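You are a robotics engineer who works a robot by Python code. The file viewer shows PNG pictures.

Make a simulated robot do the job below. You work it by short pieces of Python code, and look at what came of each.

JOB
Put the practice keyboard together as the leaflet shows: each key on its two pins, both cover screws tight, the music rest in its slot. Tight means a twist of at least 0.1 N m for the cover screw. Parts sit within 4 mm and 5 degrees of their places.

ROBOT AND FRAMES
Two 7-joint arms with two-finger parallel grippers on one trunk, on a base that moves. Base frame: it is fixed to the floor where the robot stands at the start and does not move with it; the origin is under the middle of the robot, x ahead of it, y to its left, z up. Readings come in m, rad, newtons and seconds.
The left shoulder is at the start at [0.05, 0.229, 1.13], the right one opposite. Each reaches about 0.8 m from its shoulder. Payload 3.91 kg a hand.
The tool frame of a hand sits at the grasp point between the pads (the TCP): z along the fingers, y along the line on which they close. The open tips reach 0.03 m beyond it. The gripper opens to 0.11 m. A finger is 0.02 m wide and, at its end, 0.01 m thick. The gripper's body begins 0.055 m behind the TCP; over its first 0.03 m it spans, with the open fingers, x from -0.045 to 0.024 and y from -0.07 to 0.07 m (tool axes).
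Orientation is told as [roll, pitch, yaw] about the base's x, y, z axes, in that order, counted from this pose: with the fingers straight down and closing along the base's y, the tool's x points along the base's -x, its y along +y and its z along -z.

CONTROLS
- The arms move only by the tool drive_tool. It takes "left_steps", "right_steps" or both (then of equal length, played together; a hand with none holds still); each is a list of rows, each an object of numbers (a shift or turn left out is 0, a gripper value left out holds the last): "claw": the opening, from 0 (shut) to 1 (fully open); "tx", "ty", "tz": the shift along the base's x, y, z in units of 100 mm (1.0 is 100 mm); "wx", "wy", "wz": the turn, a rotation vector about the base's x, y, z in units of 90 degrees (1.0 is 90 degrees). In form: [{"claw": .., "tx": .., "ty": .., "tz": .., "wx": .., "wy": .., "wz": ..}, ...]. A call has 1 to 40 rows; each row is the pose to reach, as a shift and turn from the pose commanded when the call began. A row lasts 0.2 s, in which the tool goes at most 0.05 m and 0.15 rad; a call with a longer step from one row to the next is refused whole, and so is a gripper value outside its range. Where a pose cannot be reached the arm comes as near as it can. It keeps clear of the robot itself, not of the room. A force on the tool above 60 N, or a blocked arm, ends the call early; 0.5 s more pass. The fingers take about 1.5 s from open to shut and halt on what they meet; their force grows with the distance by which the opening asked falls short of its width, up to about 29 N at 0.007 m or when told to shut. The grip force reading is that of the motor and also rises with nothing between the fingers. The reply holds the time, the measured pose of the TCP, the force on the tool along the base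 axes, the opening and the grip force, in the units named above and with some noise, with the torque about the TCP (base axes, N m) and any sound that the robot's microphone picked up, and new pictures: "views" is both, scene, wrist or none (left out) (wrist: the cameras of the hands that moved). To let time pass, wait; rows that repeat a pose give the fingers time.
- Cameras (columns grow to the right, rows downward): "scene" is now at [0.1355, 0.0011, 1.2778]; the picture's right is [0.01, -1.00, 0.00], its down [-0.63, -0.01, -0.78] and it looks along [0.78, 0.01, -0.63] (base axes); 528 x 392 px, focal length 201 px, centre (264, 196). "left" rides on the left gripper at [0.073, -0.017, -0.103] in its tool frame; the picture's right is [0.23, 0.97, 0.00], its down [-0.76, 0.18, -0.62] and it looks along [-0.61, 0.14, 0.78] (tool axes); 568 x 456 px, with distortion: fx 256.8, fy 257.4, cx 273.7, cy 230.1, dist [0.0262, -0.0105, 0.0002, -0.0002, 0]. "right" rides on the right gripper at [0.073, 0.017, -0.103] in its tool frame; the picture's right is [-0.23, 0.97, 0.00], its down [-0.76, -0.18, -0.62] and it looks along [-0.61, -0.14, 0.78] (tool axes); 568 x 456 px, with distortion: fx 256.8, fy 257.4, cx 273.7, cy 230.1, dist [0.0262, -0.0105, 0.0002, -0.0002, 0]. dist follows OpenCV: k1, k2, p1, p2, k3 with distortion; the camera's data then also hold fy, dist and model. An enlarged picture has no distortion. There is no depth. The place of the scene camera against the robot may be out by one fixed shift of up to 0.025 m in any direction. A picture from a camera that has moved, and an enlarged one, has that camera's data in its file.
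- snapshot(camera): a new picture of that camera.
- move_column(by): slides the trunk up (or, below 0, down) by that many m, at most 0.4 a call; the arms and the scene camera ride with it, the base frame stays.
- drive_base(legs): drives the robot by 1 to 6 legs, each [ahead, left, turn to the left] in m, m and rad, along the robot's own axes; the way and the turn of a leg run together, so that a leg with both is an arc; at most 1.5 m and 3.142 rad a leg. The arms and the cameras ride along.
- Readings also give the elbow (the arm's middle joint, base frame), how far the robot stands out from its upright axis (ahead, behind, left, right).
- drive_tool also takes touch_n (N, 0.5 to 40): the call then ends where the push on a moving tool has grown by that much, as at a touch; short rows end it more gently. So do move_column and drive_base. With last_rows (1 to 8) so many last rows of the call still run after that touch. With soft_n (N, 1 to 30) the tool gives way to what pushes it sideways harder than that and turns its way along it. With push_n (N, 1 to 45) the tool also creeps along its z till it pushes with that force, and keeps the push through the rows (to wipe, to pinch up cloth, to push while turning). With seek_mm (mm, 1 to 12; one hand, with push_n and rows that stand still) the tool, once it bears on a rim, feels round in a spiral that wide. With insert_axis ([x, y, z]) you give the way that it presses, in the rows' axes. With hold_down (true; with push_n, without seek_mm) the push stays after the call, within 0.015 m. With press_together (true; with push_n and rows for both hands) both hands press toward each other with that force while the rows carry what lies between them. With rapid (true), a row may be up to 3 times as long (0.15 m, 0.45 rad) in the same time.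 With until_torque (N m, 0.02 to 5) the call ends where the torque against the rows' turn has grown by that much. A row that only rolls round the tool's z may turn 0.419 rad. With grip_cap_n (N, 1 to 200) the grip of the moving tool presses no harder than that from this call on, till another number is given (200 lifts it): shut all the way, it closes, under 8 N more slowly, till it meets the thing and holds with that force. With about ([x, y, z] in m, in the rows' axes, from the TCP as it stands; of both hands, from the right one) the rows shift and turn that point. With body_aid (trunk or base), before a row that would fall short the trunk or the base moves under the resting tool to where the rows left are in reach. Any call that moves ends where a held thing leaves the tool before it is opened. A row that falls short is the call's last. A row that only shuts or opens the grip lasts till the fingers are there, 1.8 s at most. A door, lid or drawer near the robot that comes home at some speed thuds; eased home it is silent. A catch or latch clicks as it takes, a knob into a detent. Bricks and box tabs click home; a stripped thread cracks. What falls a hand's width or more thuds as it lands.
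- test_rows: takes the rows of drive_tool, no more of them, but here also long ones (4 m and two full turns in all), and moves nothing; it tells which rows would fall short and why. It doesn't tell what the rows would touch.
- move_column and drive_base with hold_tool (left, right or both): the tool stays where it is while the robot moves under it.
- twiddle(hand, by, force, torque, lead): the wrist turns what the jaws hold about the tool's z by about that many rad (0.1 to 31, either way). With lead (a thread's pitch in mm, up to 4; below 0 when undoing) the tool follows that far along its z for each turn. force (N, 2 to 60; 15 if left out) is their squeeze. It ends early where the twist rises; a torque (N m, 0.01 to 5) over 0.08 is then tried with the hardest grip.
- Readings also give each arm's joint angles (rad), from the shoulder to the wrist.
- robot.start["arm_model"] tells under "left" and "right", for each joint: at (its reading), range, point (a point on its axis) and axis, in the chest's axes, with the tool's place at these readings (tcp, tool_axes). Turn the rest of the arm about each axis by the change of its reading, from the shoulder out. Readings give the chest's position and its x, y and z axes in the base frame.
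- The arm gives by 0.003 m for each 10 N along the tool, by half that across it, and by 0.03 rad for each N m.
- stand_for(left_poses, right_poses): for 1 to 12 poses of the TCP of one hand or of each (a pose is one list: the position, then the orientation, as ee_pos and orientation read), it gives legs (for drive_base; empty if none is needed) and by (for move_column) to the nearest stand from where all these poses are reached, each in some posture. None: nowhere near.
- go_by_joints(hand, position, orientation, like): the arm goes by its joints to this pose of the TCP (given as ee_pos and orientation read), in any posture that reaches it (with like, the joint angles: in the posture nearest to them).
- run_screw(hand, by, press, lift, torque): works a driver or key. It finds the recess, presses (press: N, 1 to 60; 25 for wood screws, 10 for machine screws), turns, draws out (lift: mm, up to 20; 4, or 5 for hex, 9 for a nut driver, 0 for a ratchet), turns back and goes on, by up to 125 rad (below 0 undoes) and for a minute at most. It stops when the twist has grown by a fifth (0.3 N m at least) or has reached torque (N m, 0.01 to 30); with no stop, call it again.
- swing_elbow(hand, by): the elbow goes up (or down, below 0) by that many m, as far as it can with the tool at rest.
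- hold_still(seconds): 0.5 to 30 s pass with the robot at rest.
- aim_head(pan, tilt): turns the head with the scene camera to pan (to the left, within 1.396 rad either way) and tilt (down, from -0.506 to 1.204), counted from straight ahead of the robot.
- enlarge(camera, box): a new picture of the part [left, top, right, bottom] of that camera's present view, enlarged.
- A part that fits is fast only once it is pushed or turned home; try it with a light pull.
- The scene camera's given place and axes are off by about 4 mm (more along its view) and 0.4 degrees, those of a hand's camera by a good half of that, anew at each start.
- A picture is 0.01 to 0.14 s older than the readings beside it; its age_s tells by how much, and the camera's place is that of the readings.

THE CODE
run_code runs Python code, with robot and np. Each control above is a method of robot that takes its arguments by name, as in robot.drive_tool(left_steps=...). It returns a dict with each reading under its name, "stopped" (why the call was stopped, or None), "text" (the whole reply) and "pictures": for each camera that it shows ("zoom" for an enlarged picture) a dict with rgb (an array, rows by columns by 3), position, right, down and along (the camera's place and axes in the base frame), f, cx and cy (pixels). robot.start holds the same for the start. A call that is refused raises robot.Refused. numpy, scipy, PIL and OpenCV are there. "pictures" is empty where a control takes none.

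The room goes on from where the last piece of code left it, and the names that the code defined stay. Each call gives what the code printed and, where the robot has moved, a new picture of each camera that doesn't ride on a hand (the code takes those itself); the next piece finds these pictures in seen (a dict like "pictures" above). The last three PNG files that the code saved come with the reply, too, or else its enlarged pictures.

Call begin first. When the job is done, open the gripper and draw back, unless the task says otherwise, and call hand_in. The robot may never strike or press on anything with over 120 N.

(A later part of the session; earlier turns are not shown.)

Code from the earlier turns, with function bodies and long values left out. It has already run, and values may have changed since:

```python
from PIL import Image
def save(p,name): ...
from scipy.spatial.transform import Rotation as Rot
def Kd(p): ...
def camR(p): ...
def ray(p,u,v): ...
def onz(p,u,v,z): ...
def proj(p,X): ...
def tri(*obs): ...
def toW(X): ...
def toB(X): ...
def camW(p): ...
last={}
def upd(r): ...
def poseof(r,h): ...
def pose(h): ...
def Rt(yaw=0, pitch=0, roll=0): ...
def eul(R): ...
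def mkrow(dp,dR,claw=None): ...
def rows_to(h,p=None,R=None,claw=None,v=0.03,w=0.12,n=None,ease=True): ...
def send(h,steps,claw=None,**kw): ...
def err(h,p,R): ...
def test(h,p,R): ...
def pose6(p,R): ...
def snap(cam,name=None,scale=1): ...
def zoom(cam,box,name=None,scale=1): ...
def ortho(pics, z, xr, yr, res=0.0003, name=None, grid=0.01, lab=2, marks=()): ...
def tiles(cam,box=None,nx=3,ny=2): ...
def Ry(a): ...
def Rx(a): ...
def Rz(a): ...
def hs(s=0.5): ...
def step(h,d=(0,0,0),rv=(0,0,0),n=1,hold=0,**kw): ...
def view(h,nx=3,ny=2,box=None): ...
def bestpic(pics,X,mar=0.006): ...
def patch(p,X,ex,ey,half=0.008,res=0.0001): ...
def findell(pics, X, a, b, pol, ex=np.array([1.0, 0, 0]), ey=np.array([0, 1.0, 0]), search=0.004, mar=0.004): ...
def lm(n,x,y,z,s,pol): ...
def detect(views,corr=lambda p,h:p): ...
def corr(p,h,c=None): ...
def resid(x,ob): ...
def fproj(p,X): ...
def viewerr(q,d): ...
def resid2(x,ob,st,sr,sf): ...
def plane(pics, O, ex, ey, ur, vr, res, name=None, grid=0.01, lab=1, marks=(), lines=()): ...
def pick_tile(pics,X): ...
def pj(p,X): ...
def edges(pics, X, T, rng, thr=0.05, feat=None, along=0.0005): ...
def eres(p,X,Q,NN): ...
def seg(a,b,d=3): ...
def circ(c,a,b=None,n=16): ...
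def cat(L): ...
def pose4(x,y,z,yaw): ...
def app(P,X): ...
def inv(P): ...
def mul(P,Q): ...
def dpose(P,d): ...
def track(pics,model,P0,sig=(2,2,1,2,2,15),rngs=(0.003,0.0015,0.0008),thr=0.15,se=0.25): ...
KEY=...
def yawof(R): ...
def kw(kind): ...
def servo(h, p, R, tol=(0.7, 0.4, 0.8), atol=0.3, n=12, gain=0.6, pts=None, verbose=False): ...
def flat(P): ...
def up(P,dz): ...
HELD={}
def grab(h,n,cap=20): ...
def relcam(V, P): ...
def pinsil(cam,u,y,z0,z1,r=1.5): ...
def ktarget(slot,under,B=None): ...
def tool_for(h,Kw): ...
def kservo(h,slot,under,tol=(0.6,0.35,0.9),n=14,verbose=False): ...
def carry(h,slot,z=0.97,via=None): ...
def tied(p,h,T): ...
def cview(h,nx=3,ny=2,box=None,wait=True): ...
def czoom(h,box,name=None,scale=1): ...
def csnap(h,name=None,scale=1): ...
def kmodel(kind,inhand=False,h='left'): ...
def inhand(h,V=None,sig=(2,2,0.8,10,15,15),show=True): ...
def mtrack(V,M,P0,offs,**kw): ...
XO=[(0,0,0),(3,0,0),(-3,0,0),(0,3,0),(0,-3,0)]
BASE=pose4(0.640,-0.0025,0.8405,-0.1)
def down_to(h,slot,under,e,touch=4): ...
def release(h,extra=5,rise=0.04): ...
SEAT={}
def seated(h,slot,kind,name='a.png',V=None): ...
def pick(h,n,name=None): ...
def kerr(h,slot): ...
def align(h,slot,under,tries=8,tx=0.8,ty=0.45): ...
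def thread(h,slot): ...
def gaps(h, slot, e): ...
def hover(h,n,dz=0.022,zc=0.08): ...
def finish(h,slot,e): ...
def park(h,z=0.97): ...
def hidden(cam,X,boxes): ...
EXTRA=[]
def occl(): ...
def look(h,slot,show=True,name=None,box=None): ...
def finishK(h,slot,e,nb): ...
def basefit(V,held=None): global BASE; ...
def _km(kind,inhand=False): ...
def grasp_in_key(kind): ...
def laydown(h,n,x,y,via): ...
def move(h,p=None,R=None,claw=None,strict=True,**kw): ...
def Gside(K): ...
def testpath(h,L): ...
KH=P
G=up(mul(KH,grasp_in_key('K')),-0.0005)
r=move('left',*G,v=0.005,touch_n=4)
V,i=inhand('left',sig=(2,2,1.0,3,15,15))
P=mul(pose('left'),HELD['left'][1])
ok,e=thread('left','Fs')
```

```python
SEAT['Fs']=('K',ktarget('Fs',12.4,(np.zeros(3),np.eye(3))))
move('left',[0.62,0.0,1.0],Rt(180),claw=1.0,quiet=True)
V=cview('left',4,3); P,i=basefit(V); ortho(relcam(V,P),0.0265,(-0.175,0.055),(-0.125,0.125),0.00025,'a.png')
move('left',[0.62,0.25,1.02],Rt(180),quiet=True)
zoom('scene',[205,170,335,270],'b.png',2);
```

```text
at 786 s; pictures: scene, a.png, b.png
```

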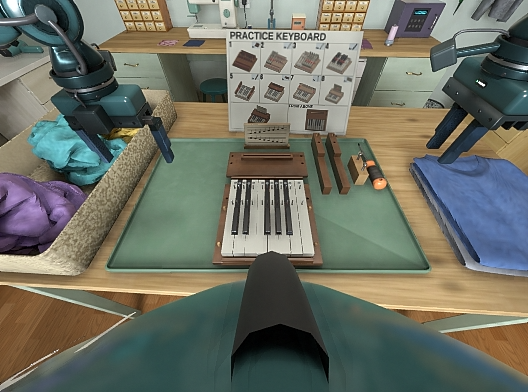

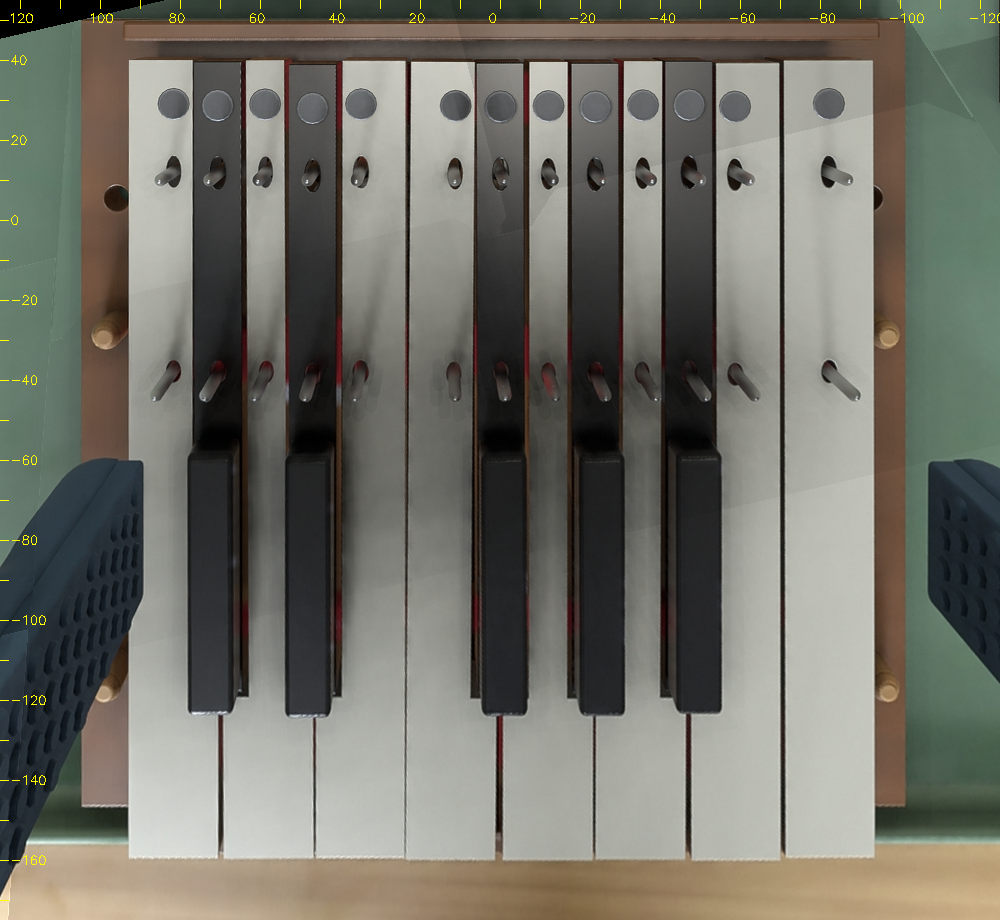

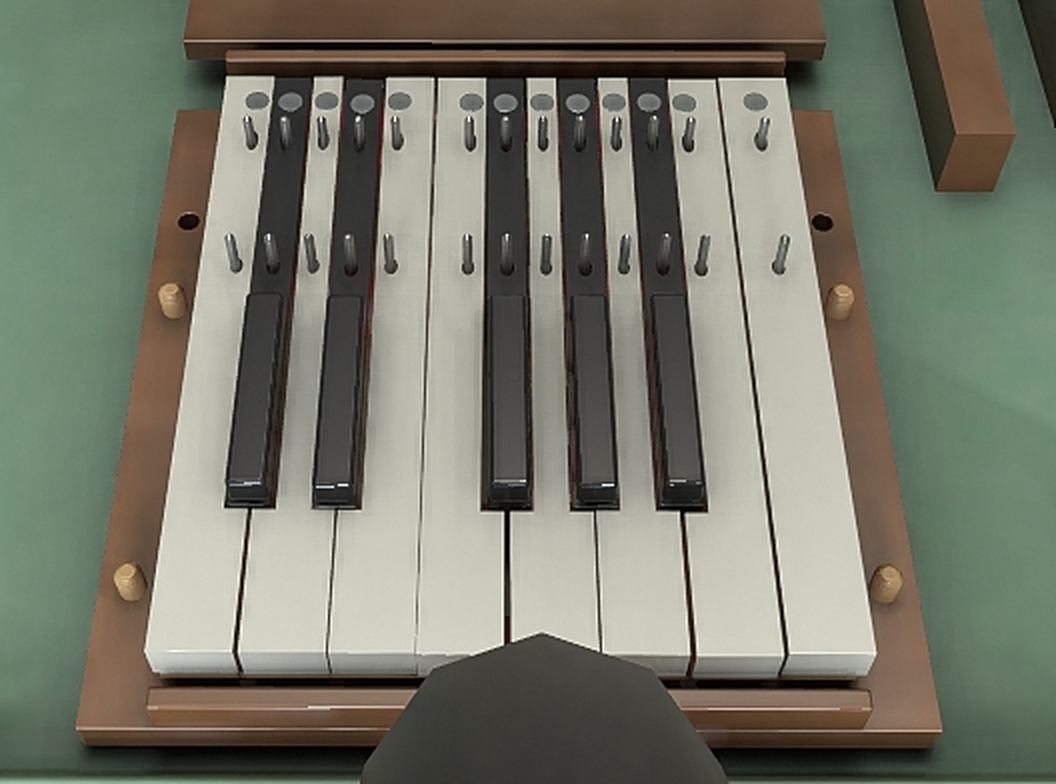

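```python
move('right',[0.72,-0.26,1.0],Rt(180),claw=0.3,quiet=True)
r=upd(robot.drive_base(legs=[[0.05,0,0]])); print(r['stopped'],toW(r['chest position']))
move('right',[0.82,-0.25,0.97],Rt(180),quiet=True); Va=cview('right',4,3)
move('right',[0.82,-0.12,0.97],Rt(180),quiet=True); Vb=cview('right',4,3)
print(Va[0]['position'],Vb[0]['position'])
ortho(Va,0.870,(0.70,0.91),(-0.24,-0.13),0.0002,'a.png'); ortho(Vb,0.870,(0.70,0.91),(-0.24,-0.13),0.0002,'b.png')
a=np.hstack([np.array(Image.open(n)) for n in('a.png','b.png')]); Image.fromarray(a).save('a.png'); import os; os.remove('b.png')
```

```text
None [0.245  0.0013 1.1374]
right at [ 0.8177 -0.1227  0.9692] eul [   0.11    0.29 -179.91] err [-2.3 -2.7 -0.8] [-0.11 -0.29  0.09] F [0.8, 0.0, 0.3] op 0.0333
[ 0.8962 -0.2638  1.0746] [ 0.893  -0.1366  1.0735]
at 795 s; pictures: scene, a.png
```

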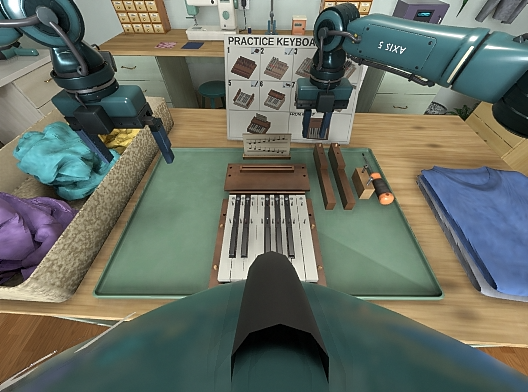

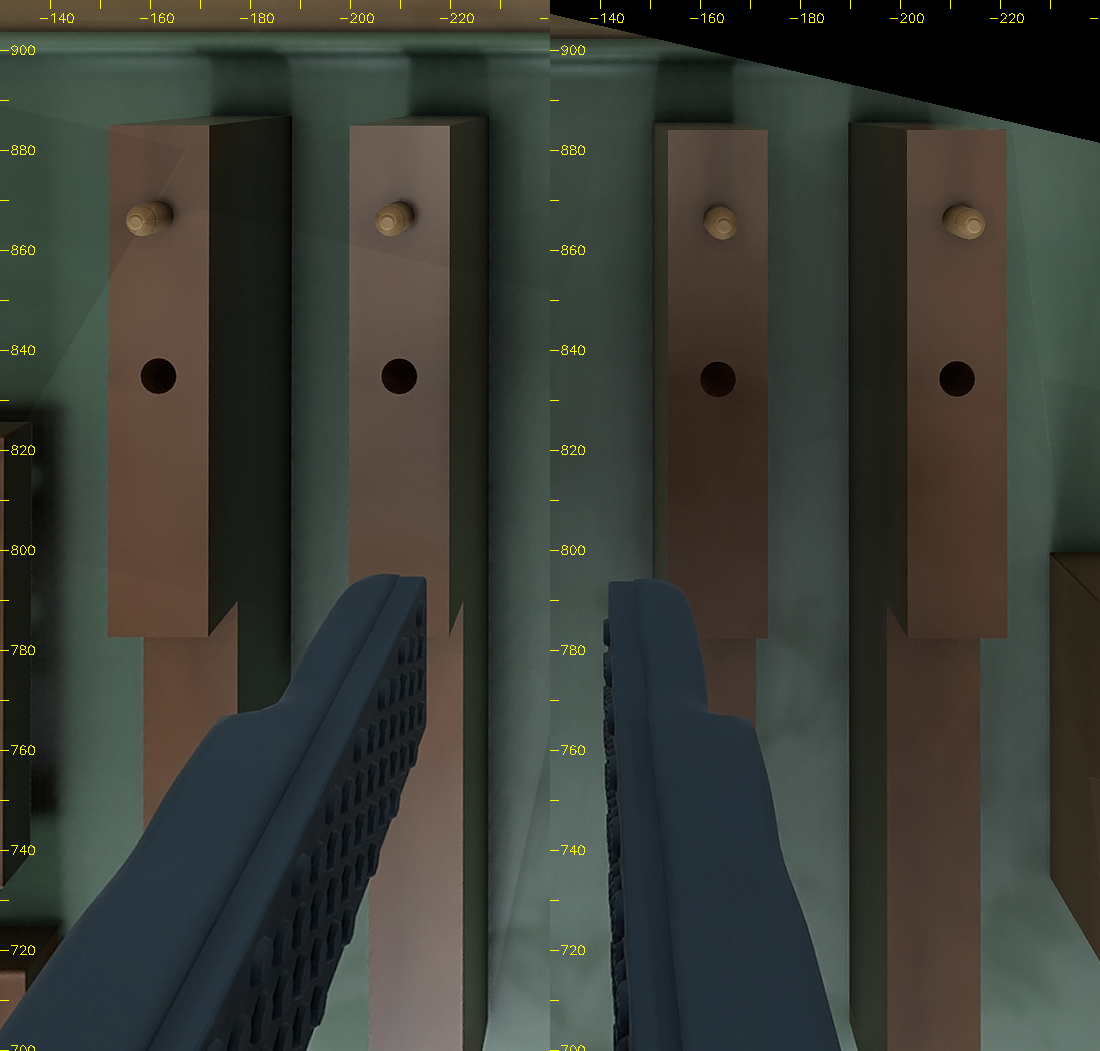

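```python
CH=44.2
_kmodel=kmodel; _gik=grasp_in_key; _kw=kw
def kmodel(kind,inhand=False,h='left'):
    if kind!='H': return _kmodel(kind,inhand,h)
    u0=-4 if inhand else -50
    return cat([circ((0,0,0),3.55,n=24),seg((u0,10,0),(48,10,0),2),seg((u0,-10,0),(48,-10,0),2),seg((50,-8,0),(50,8,0),1.5)])
def grasp_in_key(kind):
    if kind=='H': return np.array([-0.018,0,0.017]),Rt(180)
    return _gik(kind)
def kw(kind): return (10,10) if kind=='H' else _kw(kind)
KEY['h1']=('H',pose4(.8345,-.1626,.8707,0)); KEY['h2']=('H',pose4(.8345,-.2106,.8707,0))
V=hover('right','h1',zc=0.08)
print(grab('right','h1',cap=200)); V,i=inhand('right',sig=(2,2,0.8,3,15,15)); print(last['right_mean force'])
P=mul(pose('right'),HELD['right'][1]); ortho(relcam(V,P),0,(-0.17,0.06),(-0.04,0.04),0.0003,'c.png',marks=[[0,0,0],[.05,0.01,0],[.05,-0.01,0]]);
```

```text
right at [ 0.8183 -0.1601  0.9684] eul [   0.06   -0.17 -179.74] err [1.8 2.5 0.7] [-0.06  0.17  0.26] F [-0.1, 0.6, 0.2] op 0.0322
h1 seen [ 0.5   0.48  0.02  0.    0.   -1.19] 130 132 0.01
servo (np.False_, 6, array([[-0.6197,  0.9001,  0.9765]]))
grip 0.0192 29.4 [0.22, -0.34, 0.13]
True
inhand [18.81  0.22 18.64] rot [ 0.05  0.2  -0.2 ] chg [ 0.33  0.71 -0.63 -0.08  1.41  0.32] 86 86 0.02
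[0.1, -0.13, -0.94]
at 805 s; pictures: scene, c.png
```

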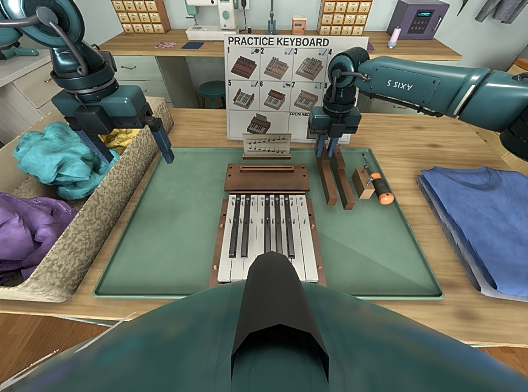

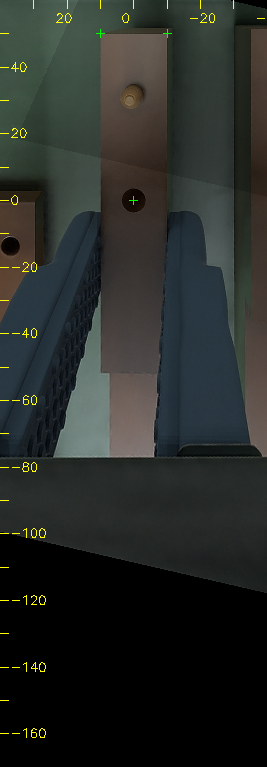

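```python
SEAT['Fs']=('K',ktarget('Fs',12.4,(np.zeros(3),np.eye(3))))
CP=np.array([[-0.035,0,-CH/1000],[-0.130,0,-CH/1000]])
def ctarget(s,under,dy=0): return mul(BASE,(np.array([0,s*104.5+dy,under+CH])/1000,np.eye(3)))
def clook(h,s,name=None):
    K=mul(inv(BASE),mul(pose(h),HELD[h][1])); c=K[0]*1000
    EXTRA.append(((c[0]-170,c[1]-11,c[2]-45),(c[0]+51,c[1]+11,c[2]+1)))
    V=cview(h)
    try: P,i=basefit(V)
    finally: EXTRA.pop()
    V,j=inhand(h,V,sig=(1,1,0.3,3,15,15),show=False)
    K=mul(inv(P),mul(pose(h),HELD[h][1])); e=app(K,CP)*1000-np.array([[-35,s*104.5,0],[-130,s*104.5,0]])
    print('b',i['d'].round(1),i['n'],i['nh'],'k',round(float(abs(j['d'][:3]).max()),1),round(float(abs(j['d'][3:]).max()),1),j['n'],'| e',e[0].round(2),e[1,1:].round(2),'roll',round(Rot.from_matrix(K[1]).as_euler('xyz',degrees=True)[0],2),'F',last[h+'_mean force'])
    if name: ortho(relcam(V,P),0.0265,(-0.17,0.06),(s*0.1045-0.06,s*0.1045+0.06),0.0003,name)
    return e,K
move('left',[0.60,0.36,1.08],Rt(180),quiet=True)
h='right'; p,R=pose(h); move(h,[p[0],p[1],0.985],R,quiet=True)
move(h,[0.66,-0.16,0.985],R,quiet=True)
T=tool_for(h,ctarget(1,32,2)); move(h,[T[0][0],T[0][1],0.985],T[1],quiet=True); move(h,*T,v=0.012,quiet=True)
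e,K=clook(h,1)
r=move(h,*tool_for(h,ctarget(1,16.5,0.8)),v=0.003,touch_n=3)
e,K=clook(h,1,'a.png')
```

```text
b [-0.1 -0.1 -0.1] 313 (0, 245, 68, 84) k 0.1 1.1 86 | e [ 0.5   2.28 31.05] [ 1.49 31.34] roll -0.16 F [0.16, 0.27, -0.92]
right at [0.6222 0.1034 0.9222] eul [  -0.34    0.34 -179.91] err [ 0.4 -0.4  1.6] [ 0.39 -0.09  0.08] F [0.2, 0.2, -1.0] op 0.0192
b [0.6 0.1 0.9] 298 (0, 233, 65, 84) k 0.0 0.8 86 | e [-0.09  0.89 17.09] [ 0.9  17.03] roll 0.35 F [0.14, -0.1, -1.07]
at 817 s; pictures: scene, a.png
```

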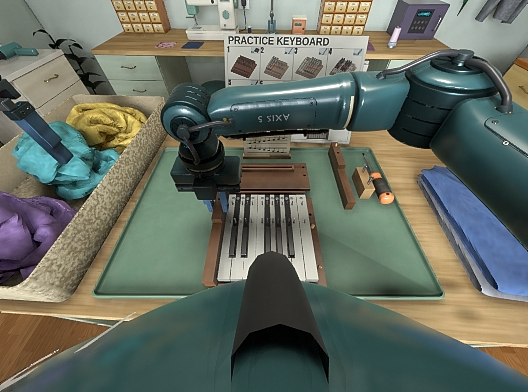

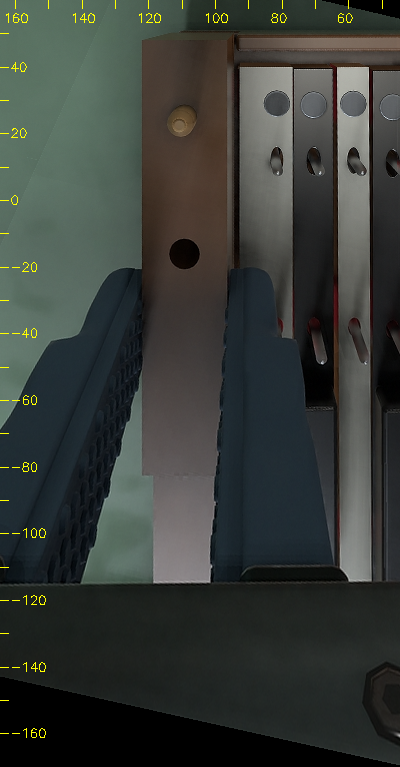

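```python
r=step(h,(0,-0.0005,-0.008),n=6,touch_n=4); e,K=clook(h,1)
if not r['stopped']:
    r=step(h,(-e[0,0]/2000,-e[:,1].mean()/2000,-(e[0,2]+1)/1000),n=8,touch_n=6); e,K=clook(h,1,'a.png'); print(r['text'][-300:])
```

```text
b [ 0.3 -0.2 -2.1] 288 (0, 223, 65, 84) k 0.0 0.8 82 | e [-0.07  0.01  8.85] [0.01 8.86] roll 0.34 F [0.32, 0.26, -0.92]
b [-2.  -0.8  1.5] 261 (0, 197, 64, 84) k 0.0 1.2 62 | e [-0.34  0.41  0.15] [0.42 0.45] roll 0.29 F [0.96, 0.23, 1.07]
396, -4.538]
trunk travel left (down, up): [-0.357, 0.146]
robot x, y, heading: [0.4088, -0.1134, 0.272]
stands out: [0.477, 0.295, 0.593, 0.295]
chest position: [0.4087, -0.1141, 1.1368]
chest axes: [[0.9634, 0.2681, 0.0], [-0.2681, 0.9634, 0.0001], [0.0, -0.0001, 1.0]]
head pan, tilt: [0.0, 0.899]
at 822 s; pictures: scene, a.png
```

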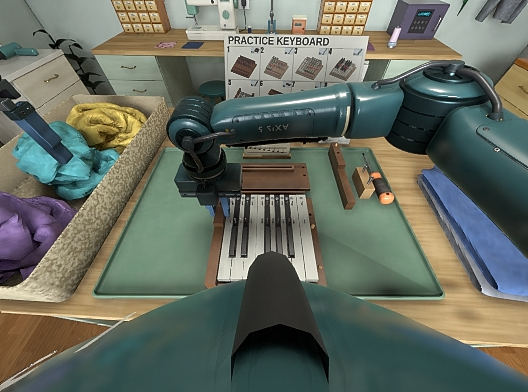

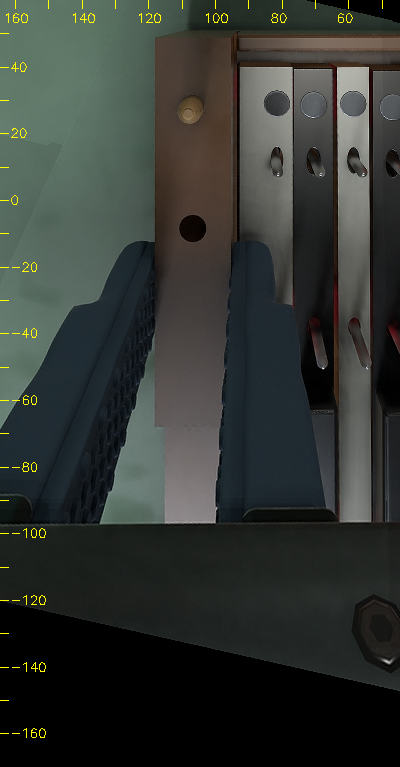

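```python
r=step(h,(0,0,-0.003),n=4,touch_n=8); hs(); print(last['right_mean force'],[l for l in r['text'].split('\n') if 'sound' in l or 'click' in l])
send(h,[(np.zeros(3),np.zeros(3))]*3,claw=25/110); hs(0.5); step(h,(0,0,0.02),n=4); step(h,(0,0,0.03),n=3)
def cseated(h,s,name=None):
    V=cview(h); P,i=basefit(V); K,j=track(V,kmodel('H'),mul(P,(np.array([0,s*.1045,CH/1000]),np.eye(3))),sig=(2,2,2,10,10,10)); print('cheek',s,j['d'].round(2),j['n'],j['N'])
    if name: ortho(relcam(V,P),CH/1000,(-0.17,0.06),(-0.125,0.125),0.0003,name)
EXTRA.append(((-170,93,0),(51,116,45))); cseated(h,1)
park(h,0.985); move(h,[0.68,-0.2,0.985],Rt(180),quiet=True)
V=hover('right','h2',zc=0.08)
print(grab('right','h2',cap=200)); V,i=inhand('right',sig=(2,2,0.8,3,15,15)); print(last['right_mean force'])
p,R=pose(h); move(h,[p[0],p[1],0.985],R,quiet=True)
T=tool_for(h,ctarget(-1,32,-2)); move(h,[T[0][0],T[0][1],0.985],T[1],quiet=True); move(h,*up(T,0.02),v=0.012,quiet=True)
e,K=clook(h,-1,'a.png')
```

```text
STOP stopped in row 4 (right hand): the force on the tool changed by as much as was asked; the commanded pose now lies on the row's line, as far along as the tool got
[0.43, -0.03, -0.05] []
cheek 1 [-0.21 -0.27  0.02  0.95 -1.14 -0.17] 128 132
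h2 seen [ 0.93  0.5  -0.71 -0.   -0.01  1.53] 122 132 0.01
servo (np.False_, 6, array([[0.8375, 2.1364, 0.2131]]))
grip 0.0194 29.0 [0.7, -0.21, 0.31]
True
inhand [16.85  0.17 17.29] rot [0.17 0.01 0.25] chg [ 0.05  0.14  0.23  0.    0.19 -2.58] 86 86 0.01
[0.16, -0.2, -0.94]
b [-0.6 -0.5  0.3] 311 (0, 281, 30, 41) k 0.0 0.8 80 | e [ 0.44 -0.65 51.02] [-0.52 50.86] roll -0.02 F [0.16, 0.12, -1.09]
at 848 s; pictures: scene, a.png
```

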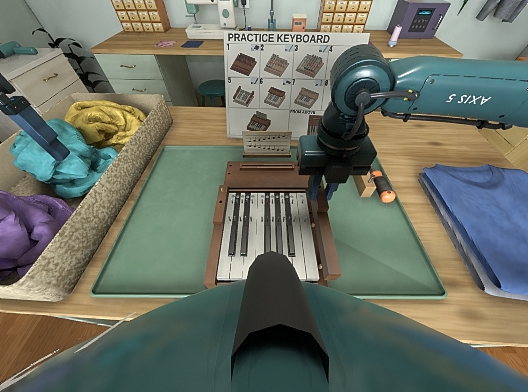

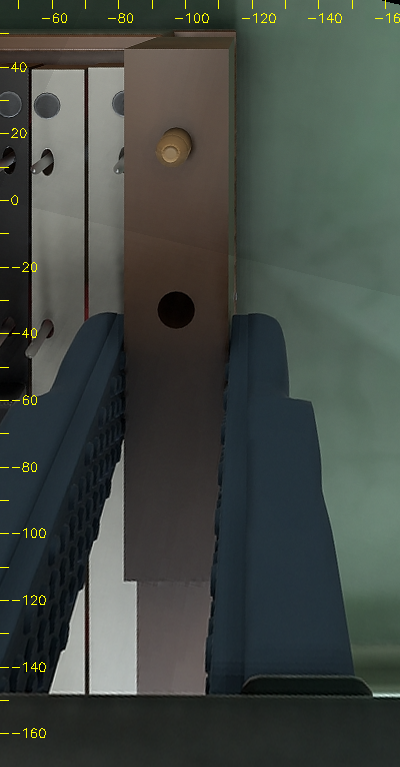

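```python
r=move(h,*tool_for(h,ctarget(-1,30,-2)),v=0.004,touch_n=3); e,K=clook(h,-1); assert not r['stopped']
r=move(h,*tool_for(h,ctarget(-1,16.5,-0.9)),v=0.003,touch_n=3); e,K=clook(h,-1); assert not r['stopped']
for k in range(4):
    if abs(e[0,0])<1.2 and abs(e[:,1]+0.4).max()<0.9: break
    servo(h,*tool_for(h,ctarget(-1,16.5,-0.5)),tol=(0.8,0.6,1.2),n=2,pts=app(HELD[h][1],CP)); e,K=clook(h,-1)
r=step(h,(-e[0,0]/2000,-e[:,1].mean()/2000,-(e[0,2]-8.5)/1000),n=6,touch_n=4); e,K=clook(h,-1)
if not r['stopped']:
    r=step(h,(-e[0,0]/2000,-e[:,1].mean()/2000,-(e[0,2]+1)/1000),n=8,touch_n=6); e,K=clook(h,-1,'a.png')
```

```text
right at [ 0.6247 -0.1085  0.9334] eul [  0.17   0.06 179.69] err [2.  0.3 0.5] [ 0.   -0.04 -0.08] F [-0.5, 0.2, -0.7] op 0.0194
b [ 1.7 -0.2 -0.1] 316 (0, 278, 38, 48) k 0.0 0.4 85 | e [ 0.32 -1.51 30.37] [-1.34 30.21] roll 0.01 F [0.02, -0.17, -1.17]
right at [ 0.6243 -0.1066  0.9197] eul [  0.17   0.   179.69] err [-0.1  1.3  0.4] [-0.    0.04 -0.1 ] F [0.2, 0.3, 0.0] op 0.0194
b [0.  1.9 0.4] 318 (0, 271, 47, 60) k 0.0 0.2 85 | e [-0.16 -1.52 16.42] [-1.35 16.28] roll -0.03 F [-0.02, -0.15, -1.03]
b [-1.  -0.9 -0.1] 315 (0, 277, 38, 60) k 0.0 0.2 86 | e [ 1.13  0.21 17.02] [-0.38 16.77] roll -0.14 F [0.21, -0.07, -1.26]
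b [-0.1 -0.6 -0.5] 288 (0, 247, 41, 60) k 0.0 0.4 86 | e [0.64 0.49 8.38] [0.18 8.07] roll -0.18 F [0.73, -0.74, -0.74]
b [ 0.5 -1.3 -0.4] 288 (0, 252, 36, 48) k 0.0 0.5 85 | e [0.23 0.28 0.05] [-0.27  0.02] roll -0.05 F [-0.08, -0.18, 0.22]
at 858 s; pictures: scene, a.png
```

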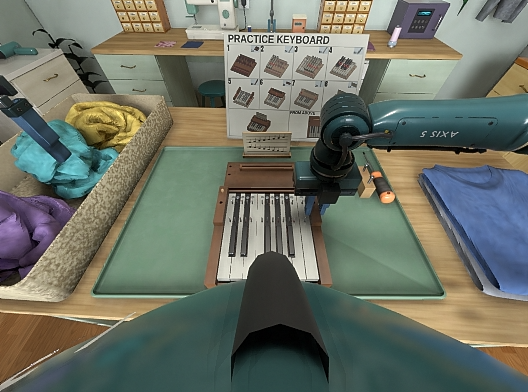

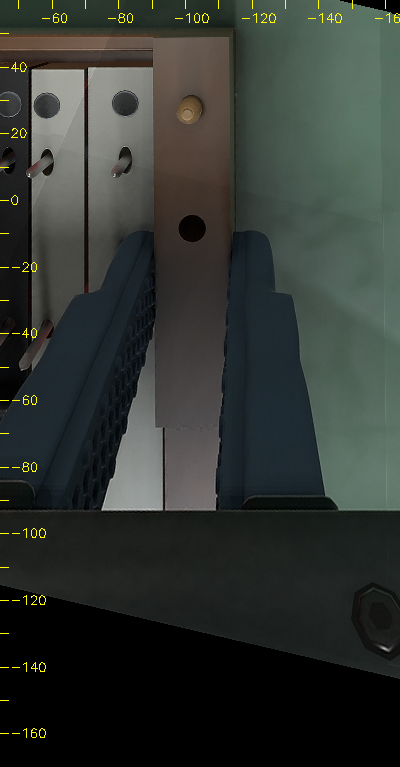

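```python
r=step(h,(0,0,-0.003),n=4,touch_n=8); hs(); print(last['right_mean force'])
send(h,[(np.zeros(3),np.zeros(3))]*3,claw=25/110); hs(0.5); step(h,(0,0,0.02),n=4); step(h,(0,0,0.03),n=3)
EXTRA.append(((-170,-116,0),(51,-93,45))); cseated(h,-1)
park(h,0.99); move(h,[0.74,0.0,0.99],Rt(180),claw=1.0,quiet=True)
C1=cview(h,4,3); print(C1[0]['position'])
move(h,[0.75,-0.10,0.97],Rt(180),quiet=True); move(h,[0.75,-0.13,0.97],Rt(-90),quiet=True); move(h,[0.75,-0.17,0.99],Rt(0),quiet=True)
print(last['right_joint angles'])
C2=cview(h,4,3); print(C2[0]['position'])
ortho(C1,0.849,(0.66,0.84),(-0.14,0.14),0.00025,'a.png'); ortho(C2,0.849,(0.66,0.84),(-0.14,0.14),0.00025,'b.png');
```

```text
[0.18, -1.51, 7.48]
cheek -1 [ 0.13  0.36 -0.12  0.21 -0.4   5.71] 113 132
[ 0.8146 -0.0136  1.0924]
[1.635, 0.641, -1.499, 1.566, -1.52, 1.682, -2.21]
[ 0.6738 -0.1558  1.0938]
at 877 s; pictures: scene, a.png, b.png
```

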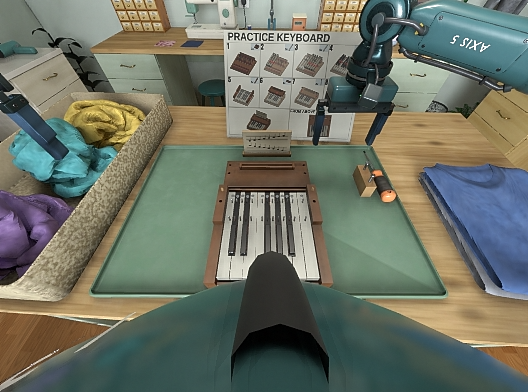

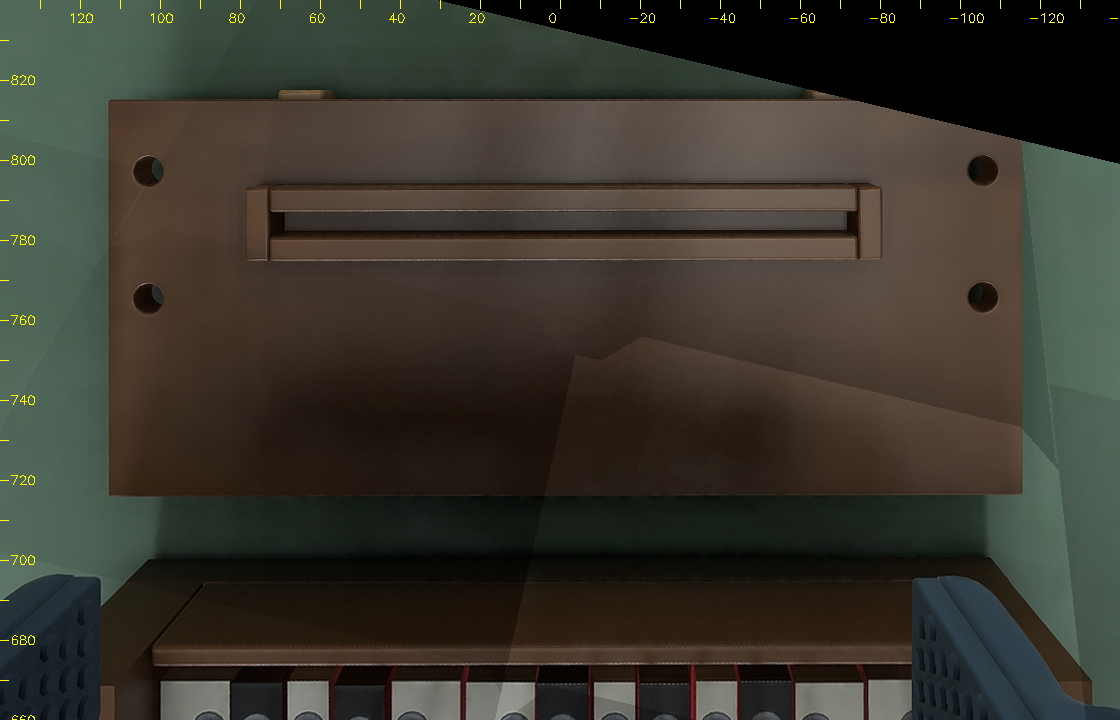

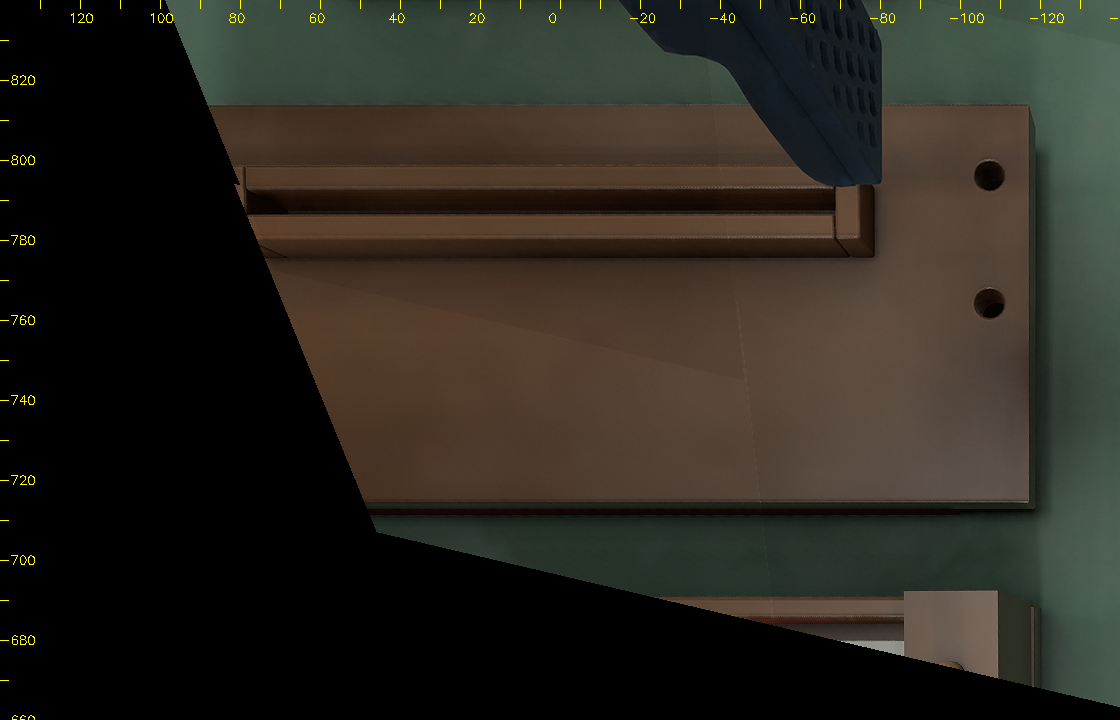

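```python
_kmodel2=kmodel; _gik2=grasp_in_key; _kw2=kw
def kmodel(kind,inhand=False,h='left'):
    if kind!='V': return _kmodel2(kind,inhand,h)
    return cat([circ((0,104.5,0),3.7,n=24),circ((31.7,104.5,0),3.7,n=24),circ((0,-104.5,0),3.7,n=24),circ((31.7,-104.5,0),3.7,n=24),seg((49.5,-110,0),(49.5,110,0),3),seg((-49.3,-110,0),(-49.3,110,0),3),seg((-47,114.4,0),(47,114.4,0),3),seg((-47,-114.4,0),(47,-114.4,0),3)])
def grasp_in_key(kind):
    if kind=='V': return np.array([0.020,0.028,0.032]),Rt(-90)
    return _gik2(kind)
def kw(kind): return (9,9) if kind=='V' else _kw2(kind)
Pc,i=mtrack(C1,kmodel('V'),pose4(.7655,-.0012,.8484,0),XO,sig=(3,3,2,1,1,10)); print(Pc[0],i['d'],i['n'],i['N'],[round(float(np.median(i['r'][i['ID']==k])),2) if (i['ID']==k).sum()>2 else None for k in range(8)])
KEY['cv']=('V',flat(Pc))
move(h,[0.68,-0.05,0.99],Rt(-90),claw=0.3,quiet=True)
move(h,[0.66,0.035,0.955],Rt(-90),quiet=True)
V=cview(h); P,i=basefit(V); print(BASE[0],yawof(BASE[1]),i['n'],i['nh'])
K,j=track(V,kmodel('H'),mul(P,(np.array([0,.1045,CH/1000]),np.eye(3))),sig=(2,2,2,10,10,10)); print('cheek',j['d'].round(2),j['n'],j['N'])
ortho(relcam(V,P),CH/1000,(-0.17,0.06),(-0.03,0.15),0.0003,'b.png')
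V=hover(h,'cv',dz=0.025,zc=0.09)
ortho(relcam(V,KEY['cv'][1]),0.011,(-0.06,0.07),(-0.03,0.13),0.00022,'a.png',marks=[[0.02,0.06,0],[0.011,0.06,0],[0.029,0.06,0],[0.02,0.07,0]]);
```

```text
[ 0.7654 -0.0013  0.8486] [-0.1315 -0.0638  0.2229  0.1853  0.2597  1.0183] 270 304 [-0.04, -0.04, -0.05, -0.09, 0.03, 0.04, 0.02, 0.02]
[ 0.6399 -0.0017  0.8411] -0.04369443224548827 304 (0, 256, 48, 60)
cheek [-0.18 -0.38 -0.08  0.13 -0.21  0.4 ] 132 132
cv seen [-0.82  0.19  1.02  0.07  0.07  0.32] 112 304 0.13
at 887 s; pictures: scene, b.png, a.png
```

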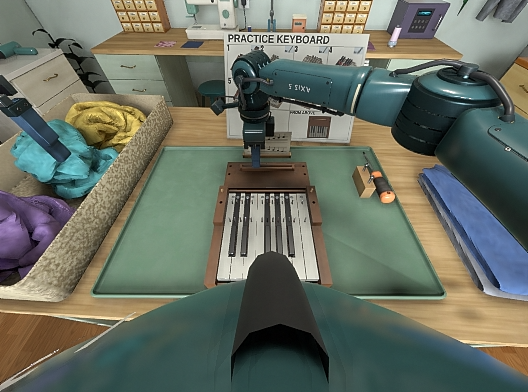

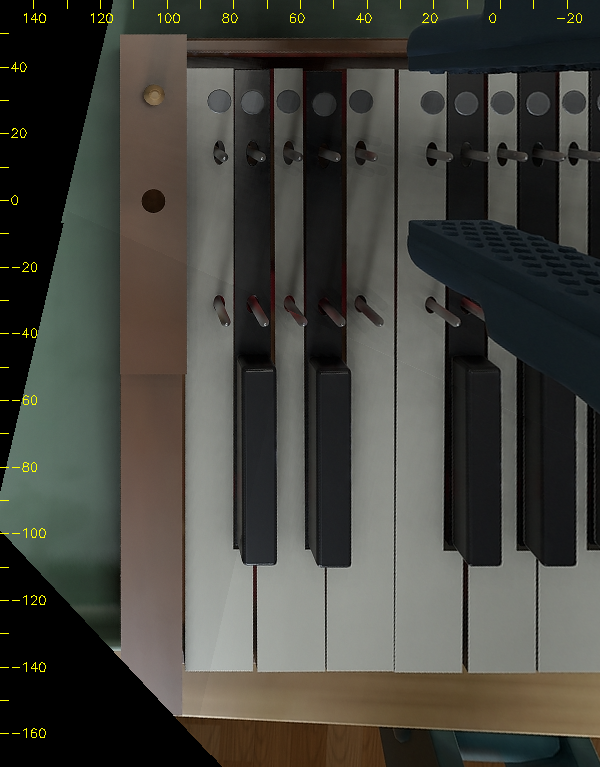

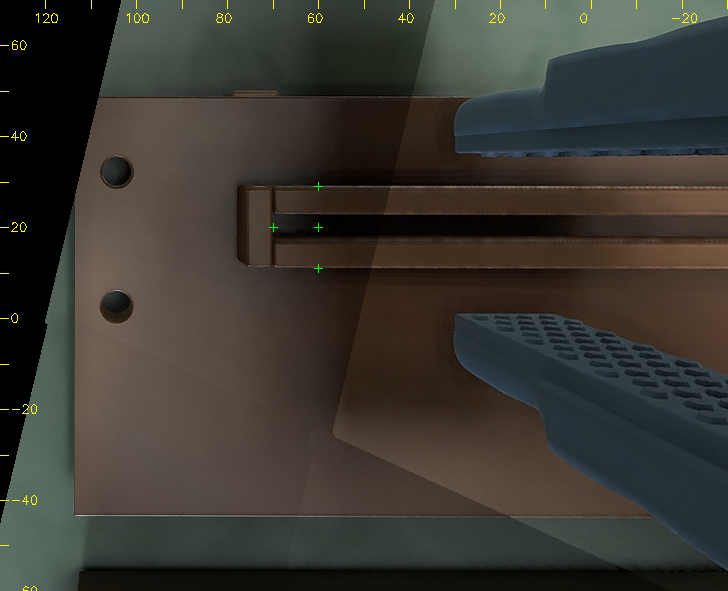

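```python
k,P=KEY['cv']; KEY['cv']=(k,(np.array([P[0][0],P[0][1],0.8487]),P[1]))
print(grab(h,'cv',cap=200)); V,i=inhand(h,sig=(2,2,1.0,15,15,15),show=False); print(i['d'].round(2),i['n'],i['med'],last['right_mean force'],last['right_moment'])
K=mul(pose(h),HELD[h][1]); print(K[0],Rot.from_matrix(K[1]).as_euler('xyz',degrees=True))
step(h,(0,0,0.02),n=3); hs(2)
V,i=inhand(h,sig=(2,2,1.0,15,15,15),show=False); print(i['d'].round(2),i['n'],i['med'],last['right_mean force'])
zoom('scene',[210,125,330,215],'a.png',2);
```

```text
servo (np.True_, 3, array([[-0.5091,  0.4154,  0.4   ]]))
grip 0.0172 28.9 [0.18, -0.06, -0.07]
True
[-0.06 -0.02  0.45 -6.34  4.26  2.76] 132 0.0401994553927912 [0.26, 0.0, -1.54] [0.06, 0.0, -0.02]
[ 0.7652 -0.0018  0.8695] [-0.3633  0.072   0.0637]
[-0.03 -0.06  0.16  1.12 -3.43 -1.09] 131 0.042343324085757604 [-0.17, -0.1, -1.56]
at 896 s; pictures: scene, a.png
```

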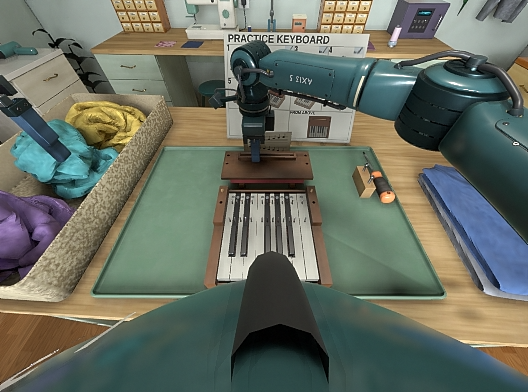

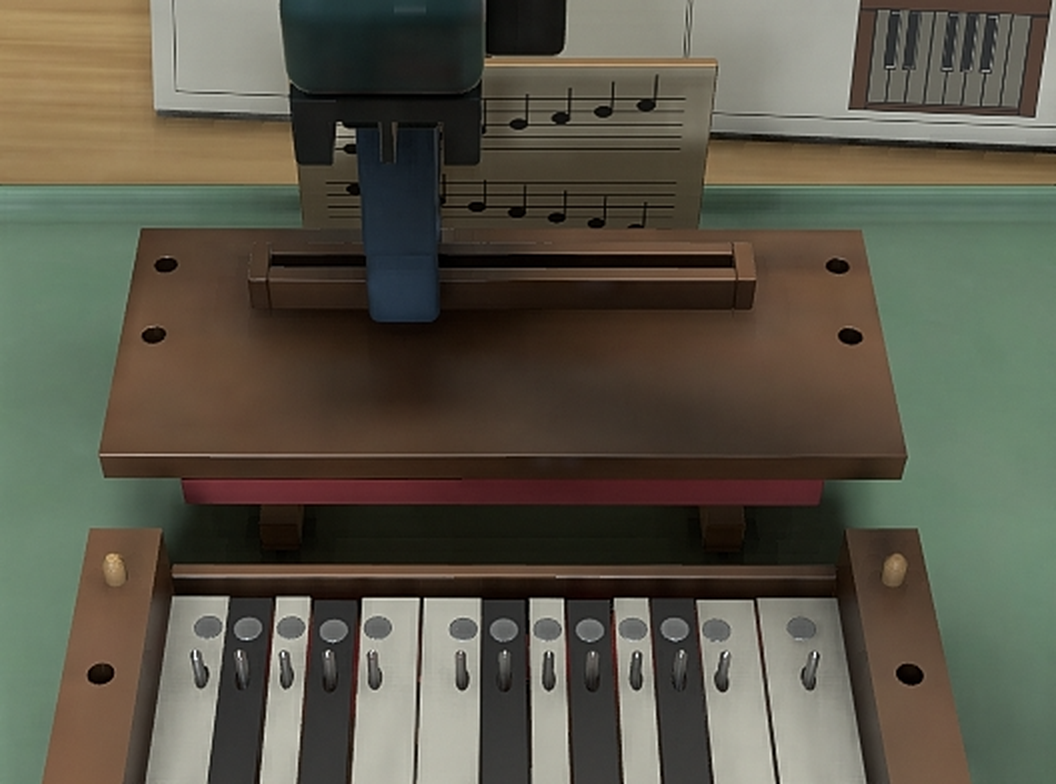

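```python
CT=10.0
# take the cover's tilt as level with the hand (it was gripped lying flat)
K=mul(pose(h),HELD[h][1]); print(Rot.from_matrix(K[1]).as_euler('xyz',degrees=True))
def vtarget(under): return mul(BASE,(np.array([0,-0.1,CH+CT+under])/1000,np.eye(3)))
p,R=pose(h); move(h,[p[0],p[1],0.965],R,v=0.015,quiet=True)
T=tool_for(h,vtarget(14)); move(h,[T[0][0],T[0][1],0.965],T[1],v=0.015,quiet=True)
r=move(h,*T,v=0.004,touch_n=3)
VP=np.array([[0.0315,.1045,-.01],[0.0315,-.1045,-.01]])
print(servo(h,*T,tol=(0.7,0.6,1.5),n=6,pts=app(HELD[h][1],VP)))
V,i=inhand(h,sig=(1,1,0.5,5,5,15),show=False); print(i['d'].round(2),i['n'])
ortho(relcam(V,BASE),(CH+CT+14)/1000,(-0.17,0.06),(0.0,0.13),0.00025,'a.png',marks=[[0.0315,.1045,0],[0,.1045,0]])
zoom('scene',[210,150,330,240],'b.png',2);
```

```text
[-0.2997 -0.1247  0.1159]
right at [0.6586 0.0258 0.9407] eul [  0.11   0.63 -89.95] err [-0.9 -0.7 -0.6] [ 0.33 -0.07  0.16] F [0.2, 0.6, -0.7] op 0.0172
(np.False_, 6, array([[ 0.7514, -0.1209, -0.8304],
       [-0.1318, -0.1183, -0.9912]]))
[ 0.05  0.16 -0.05 -1.46 -0.09  0.9 ] 139
at 906 s; pictures: scene, a.png, b.png
```

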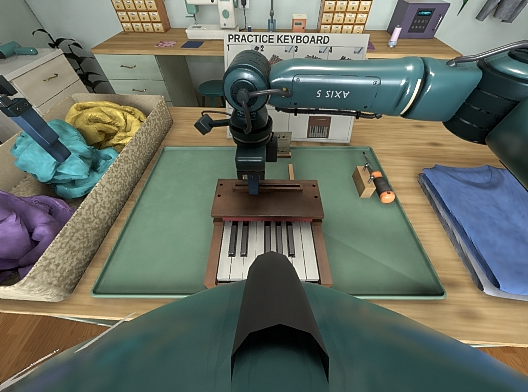

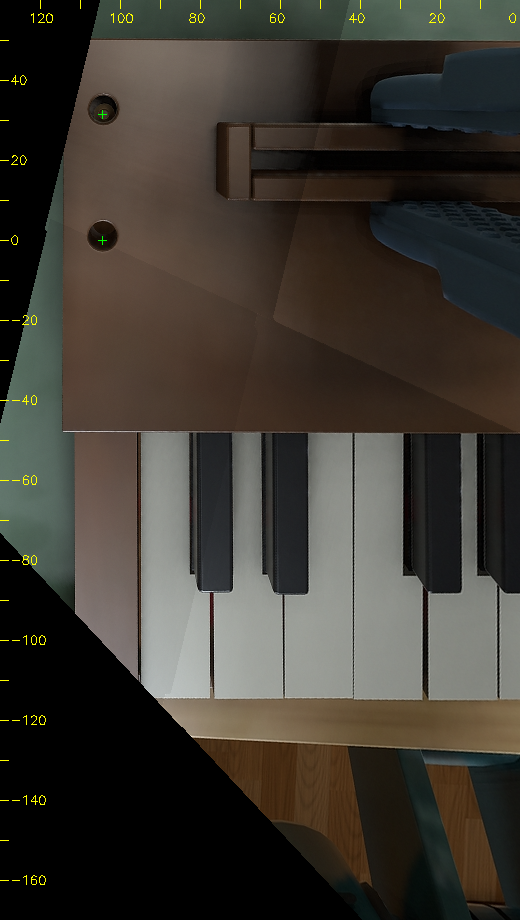

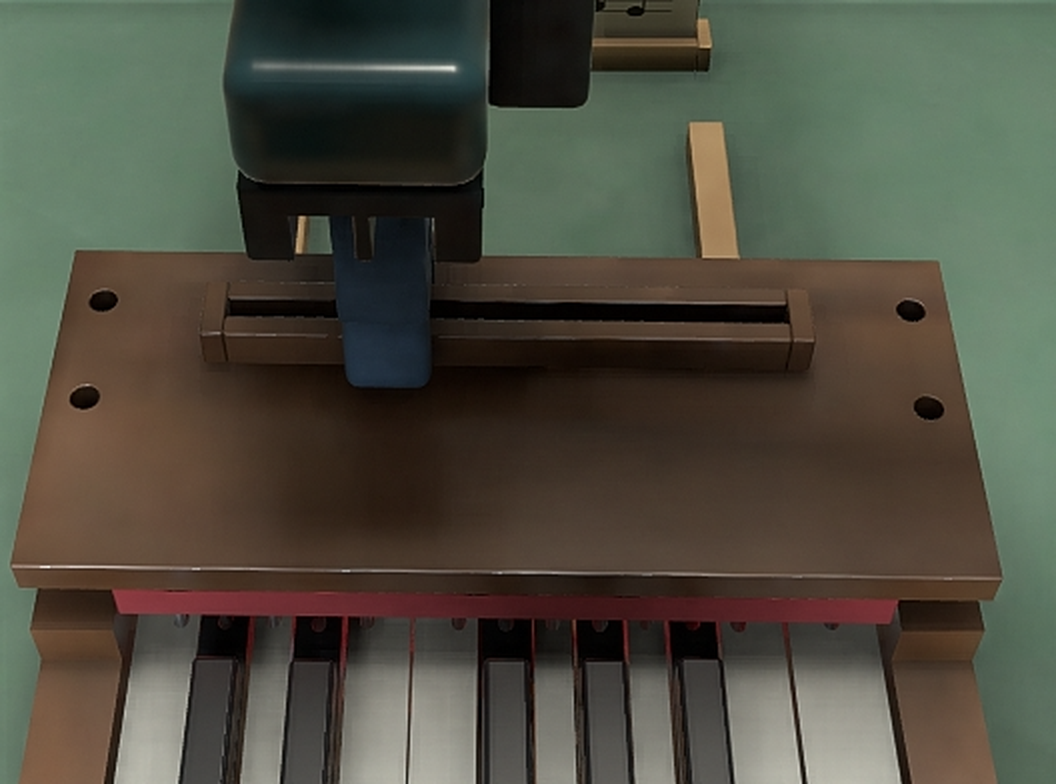

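```python
def vlook(name=None):
    V,i=inhand(h,sig=(1,1,0.5,5,5,15),show=False); K=mul(inv(BASE),mul(pose(h),HELD[h][1]))
    e=app(K,VP)*1000-np.array([[31.5,104.4,CH],[31.5,-104.6,CH]]); print(e.round(2).tolist(),'chg',i['d'].round(1),'F',last['right_mean force'],last['right_moment'])
    if name:
        uv=proj(corr(tied(snap(h),h,pose(h)),h),app(mul(BASE,K),[0.0315,.1045,0]))[0]
        czoom(h,[max(0,uv[0]-45),max(0,uv[1]-36),max(0,uv[0]-45)+90,max(0,uv[1]-36)+72],name)
    return e
e=vlook()
r=step(h,(-e[:,0].mean()/1000,-e[:,1].mean()/1000,-0.007),n=6,touch_n=3); e=vlook('a.png')
if not r['stopped']:
    r=step(h,(-e[:,0].mean()/2000,-e[:,1].mean()/2000,-(e[:,2].mean()+1.5)/1000),n=8,touch_n=5); e=vlook('b.png')
zoom('scene',[210,150,330,240],'c.png',2);
```

```text
[[0.8, 0.04, 13.08], [0.13, 0.04, 13.43]] chg [ 0.   0.   0.  -1.   0.   0.1] F [0.09, 0.1, -1.49] [0.09, -0.04, -0.02]
[[0.67, 0.58, 6.35], [-0.17, 0.59, 6.7]] chg [ 0.  -0.   0.  -1.  -0.2  0.2] F [-0.16, -0.41, -1.37] [0.05, -0.02, 0.03]
STOP stopped in row 8 (right hand): the force on the tool changed by as much as was asked; the commanded pose now lies on the row's line, as far along as the tool got
[[0.67, -0.45, 0.17], [-0.37, -0.44, 2.01]] chg [-0.  -0.1  0.1 -1.1  0.4  0.1] F [0.22, -0.43, 0.17] [-0.04, 0.05, -0.02]
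at 911 s; pictures: scene, a.png, b.png, c.png
```

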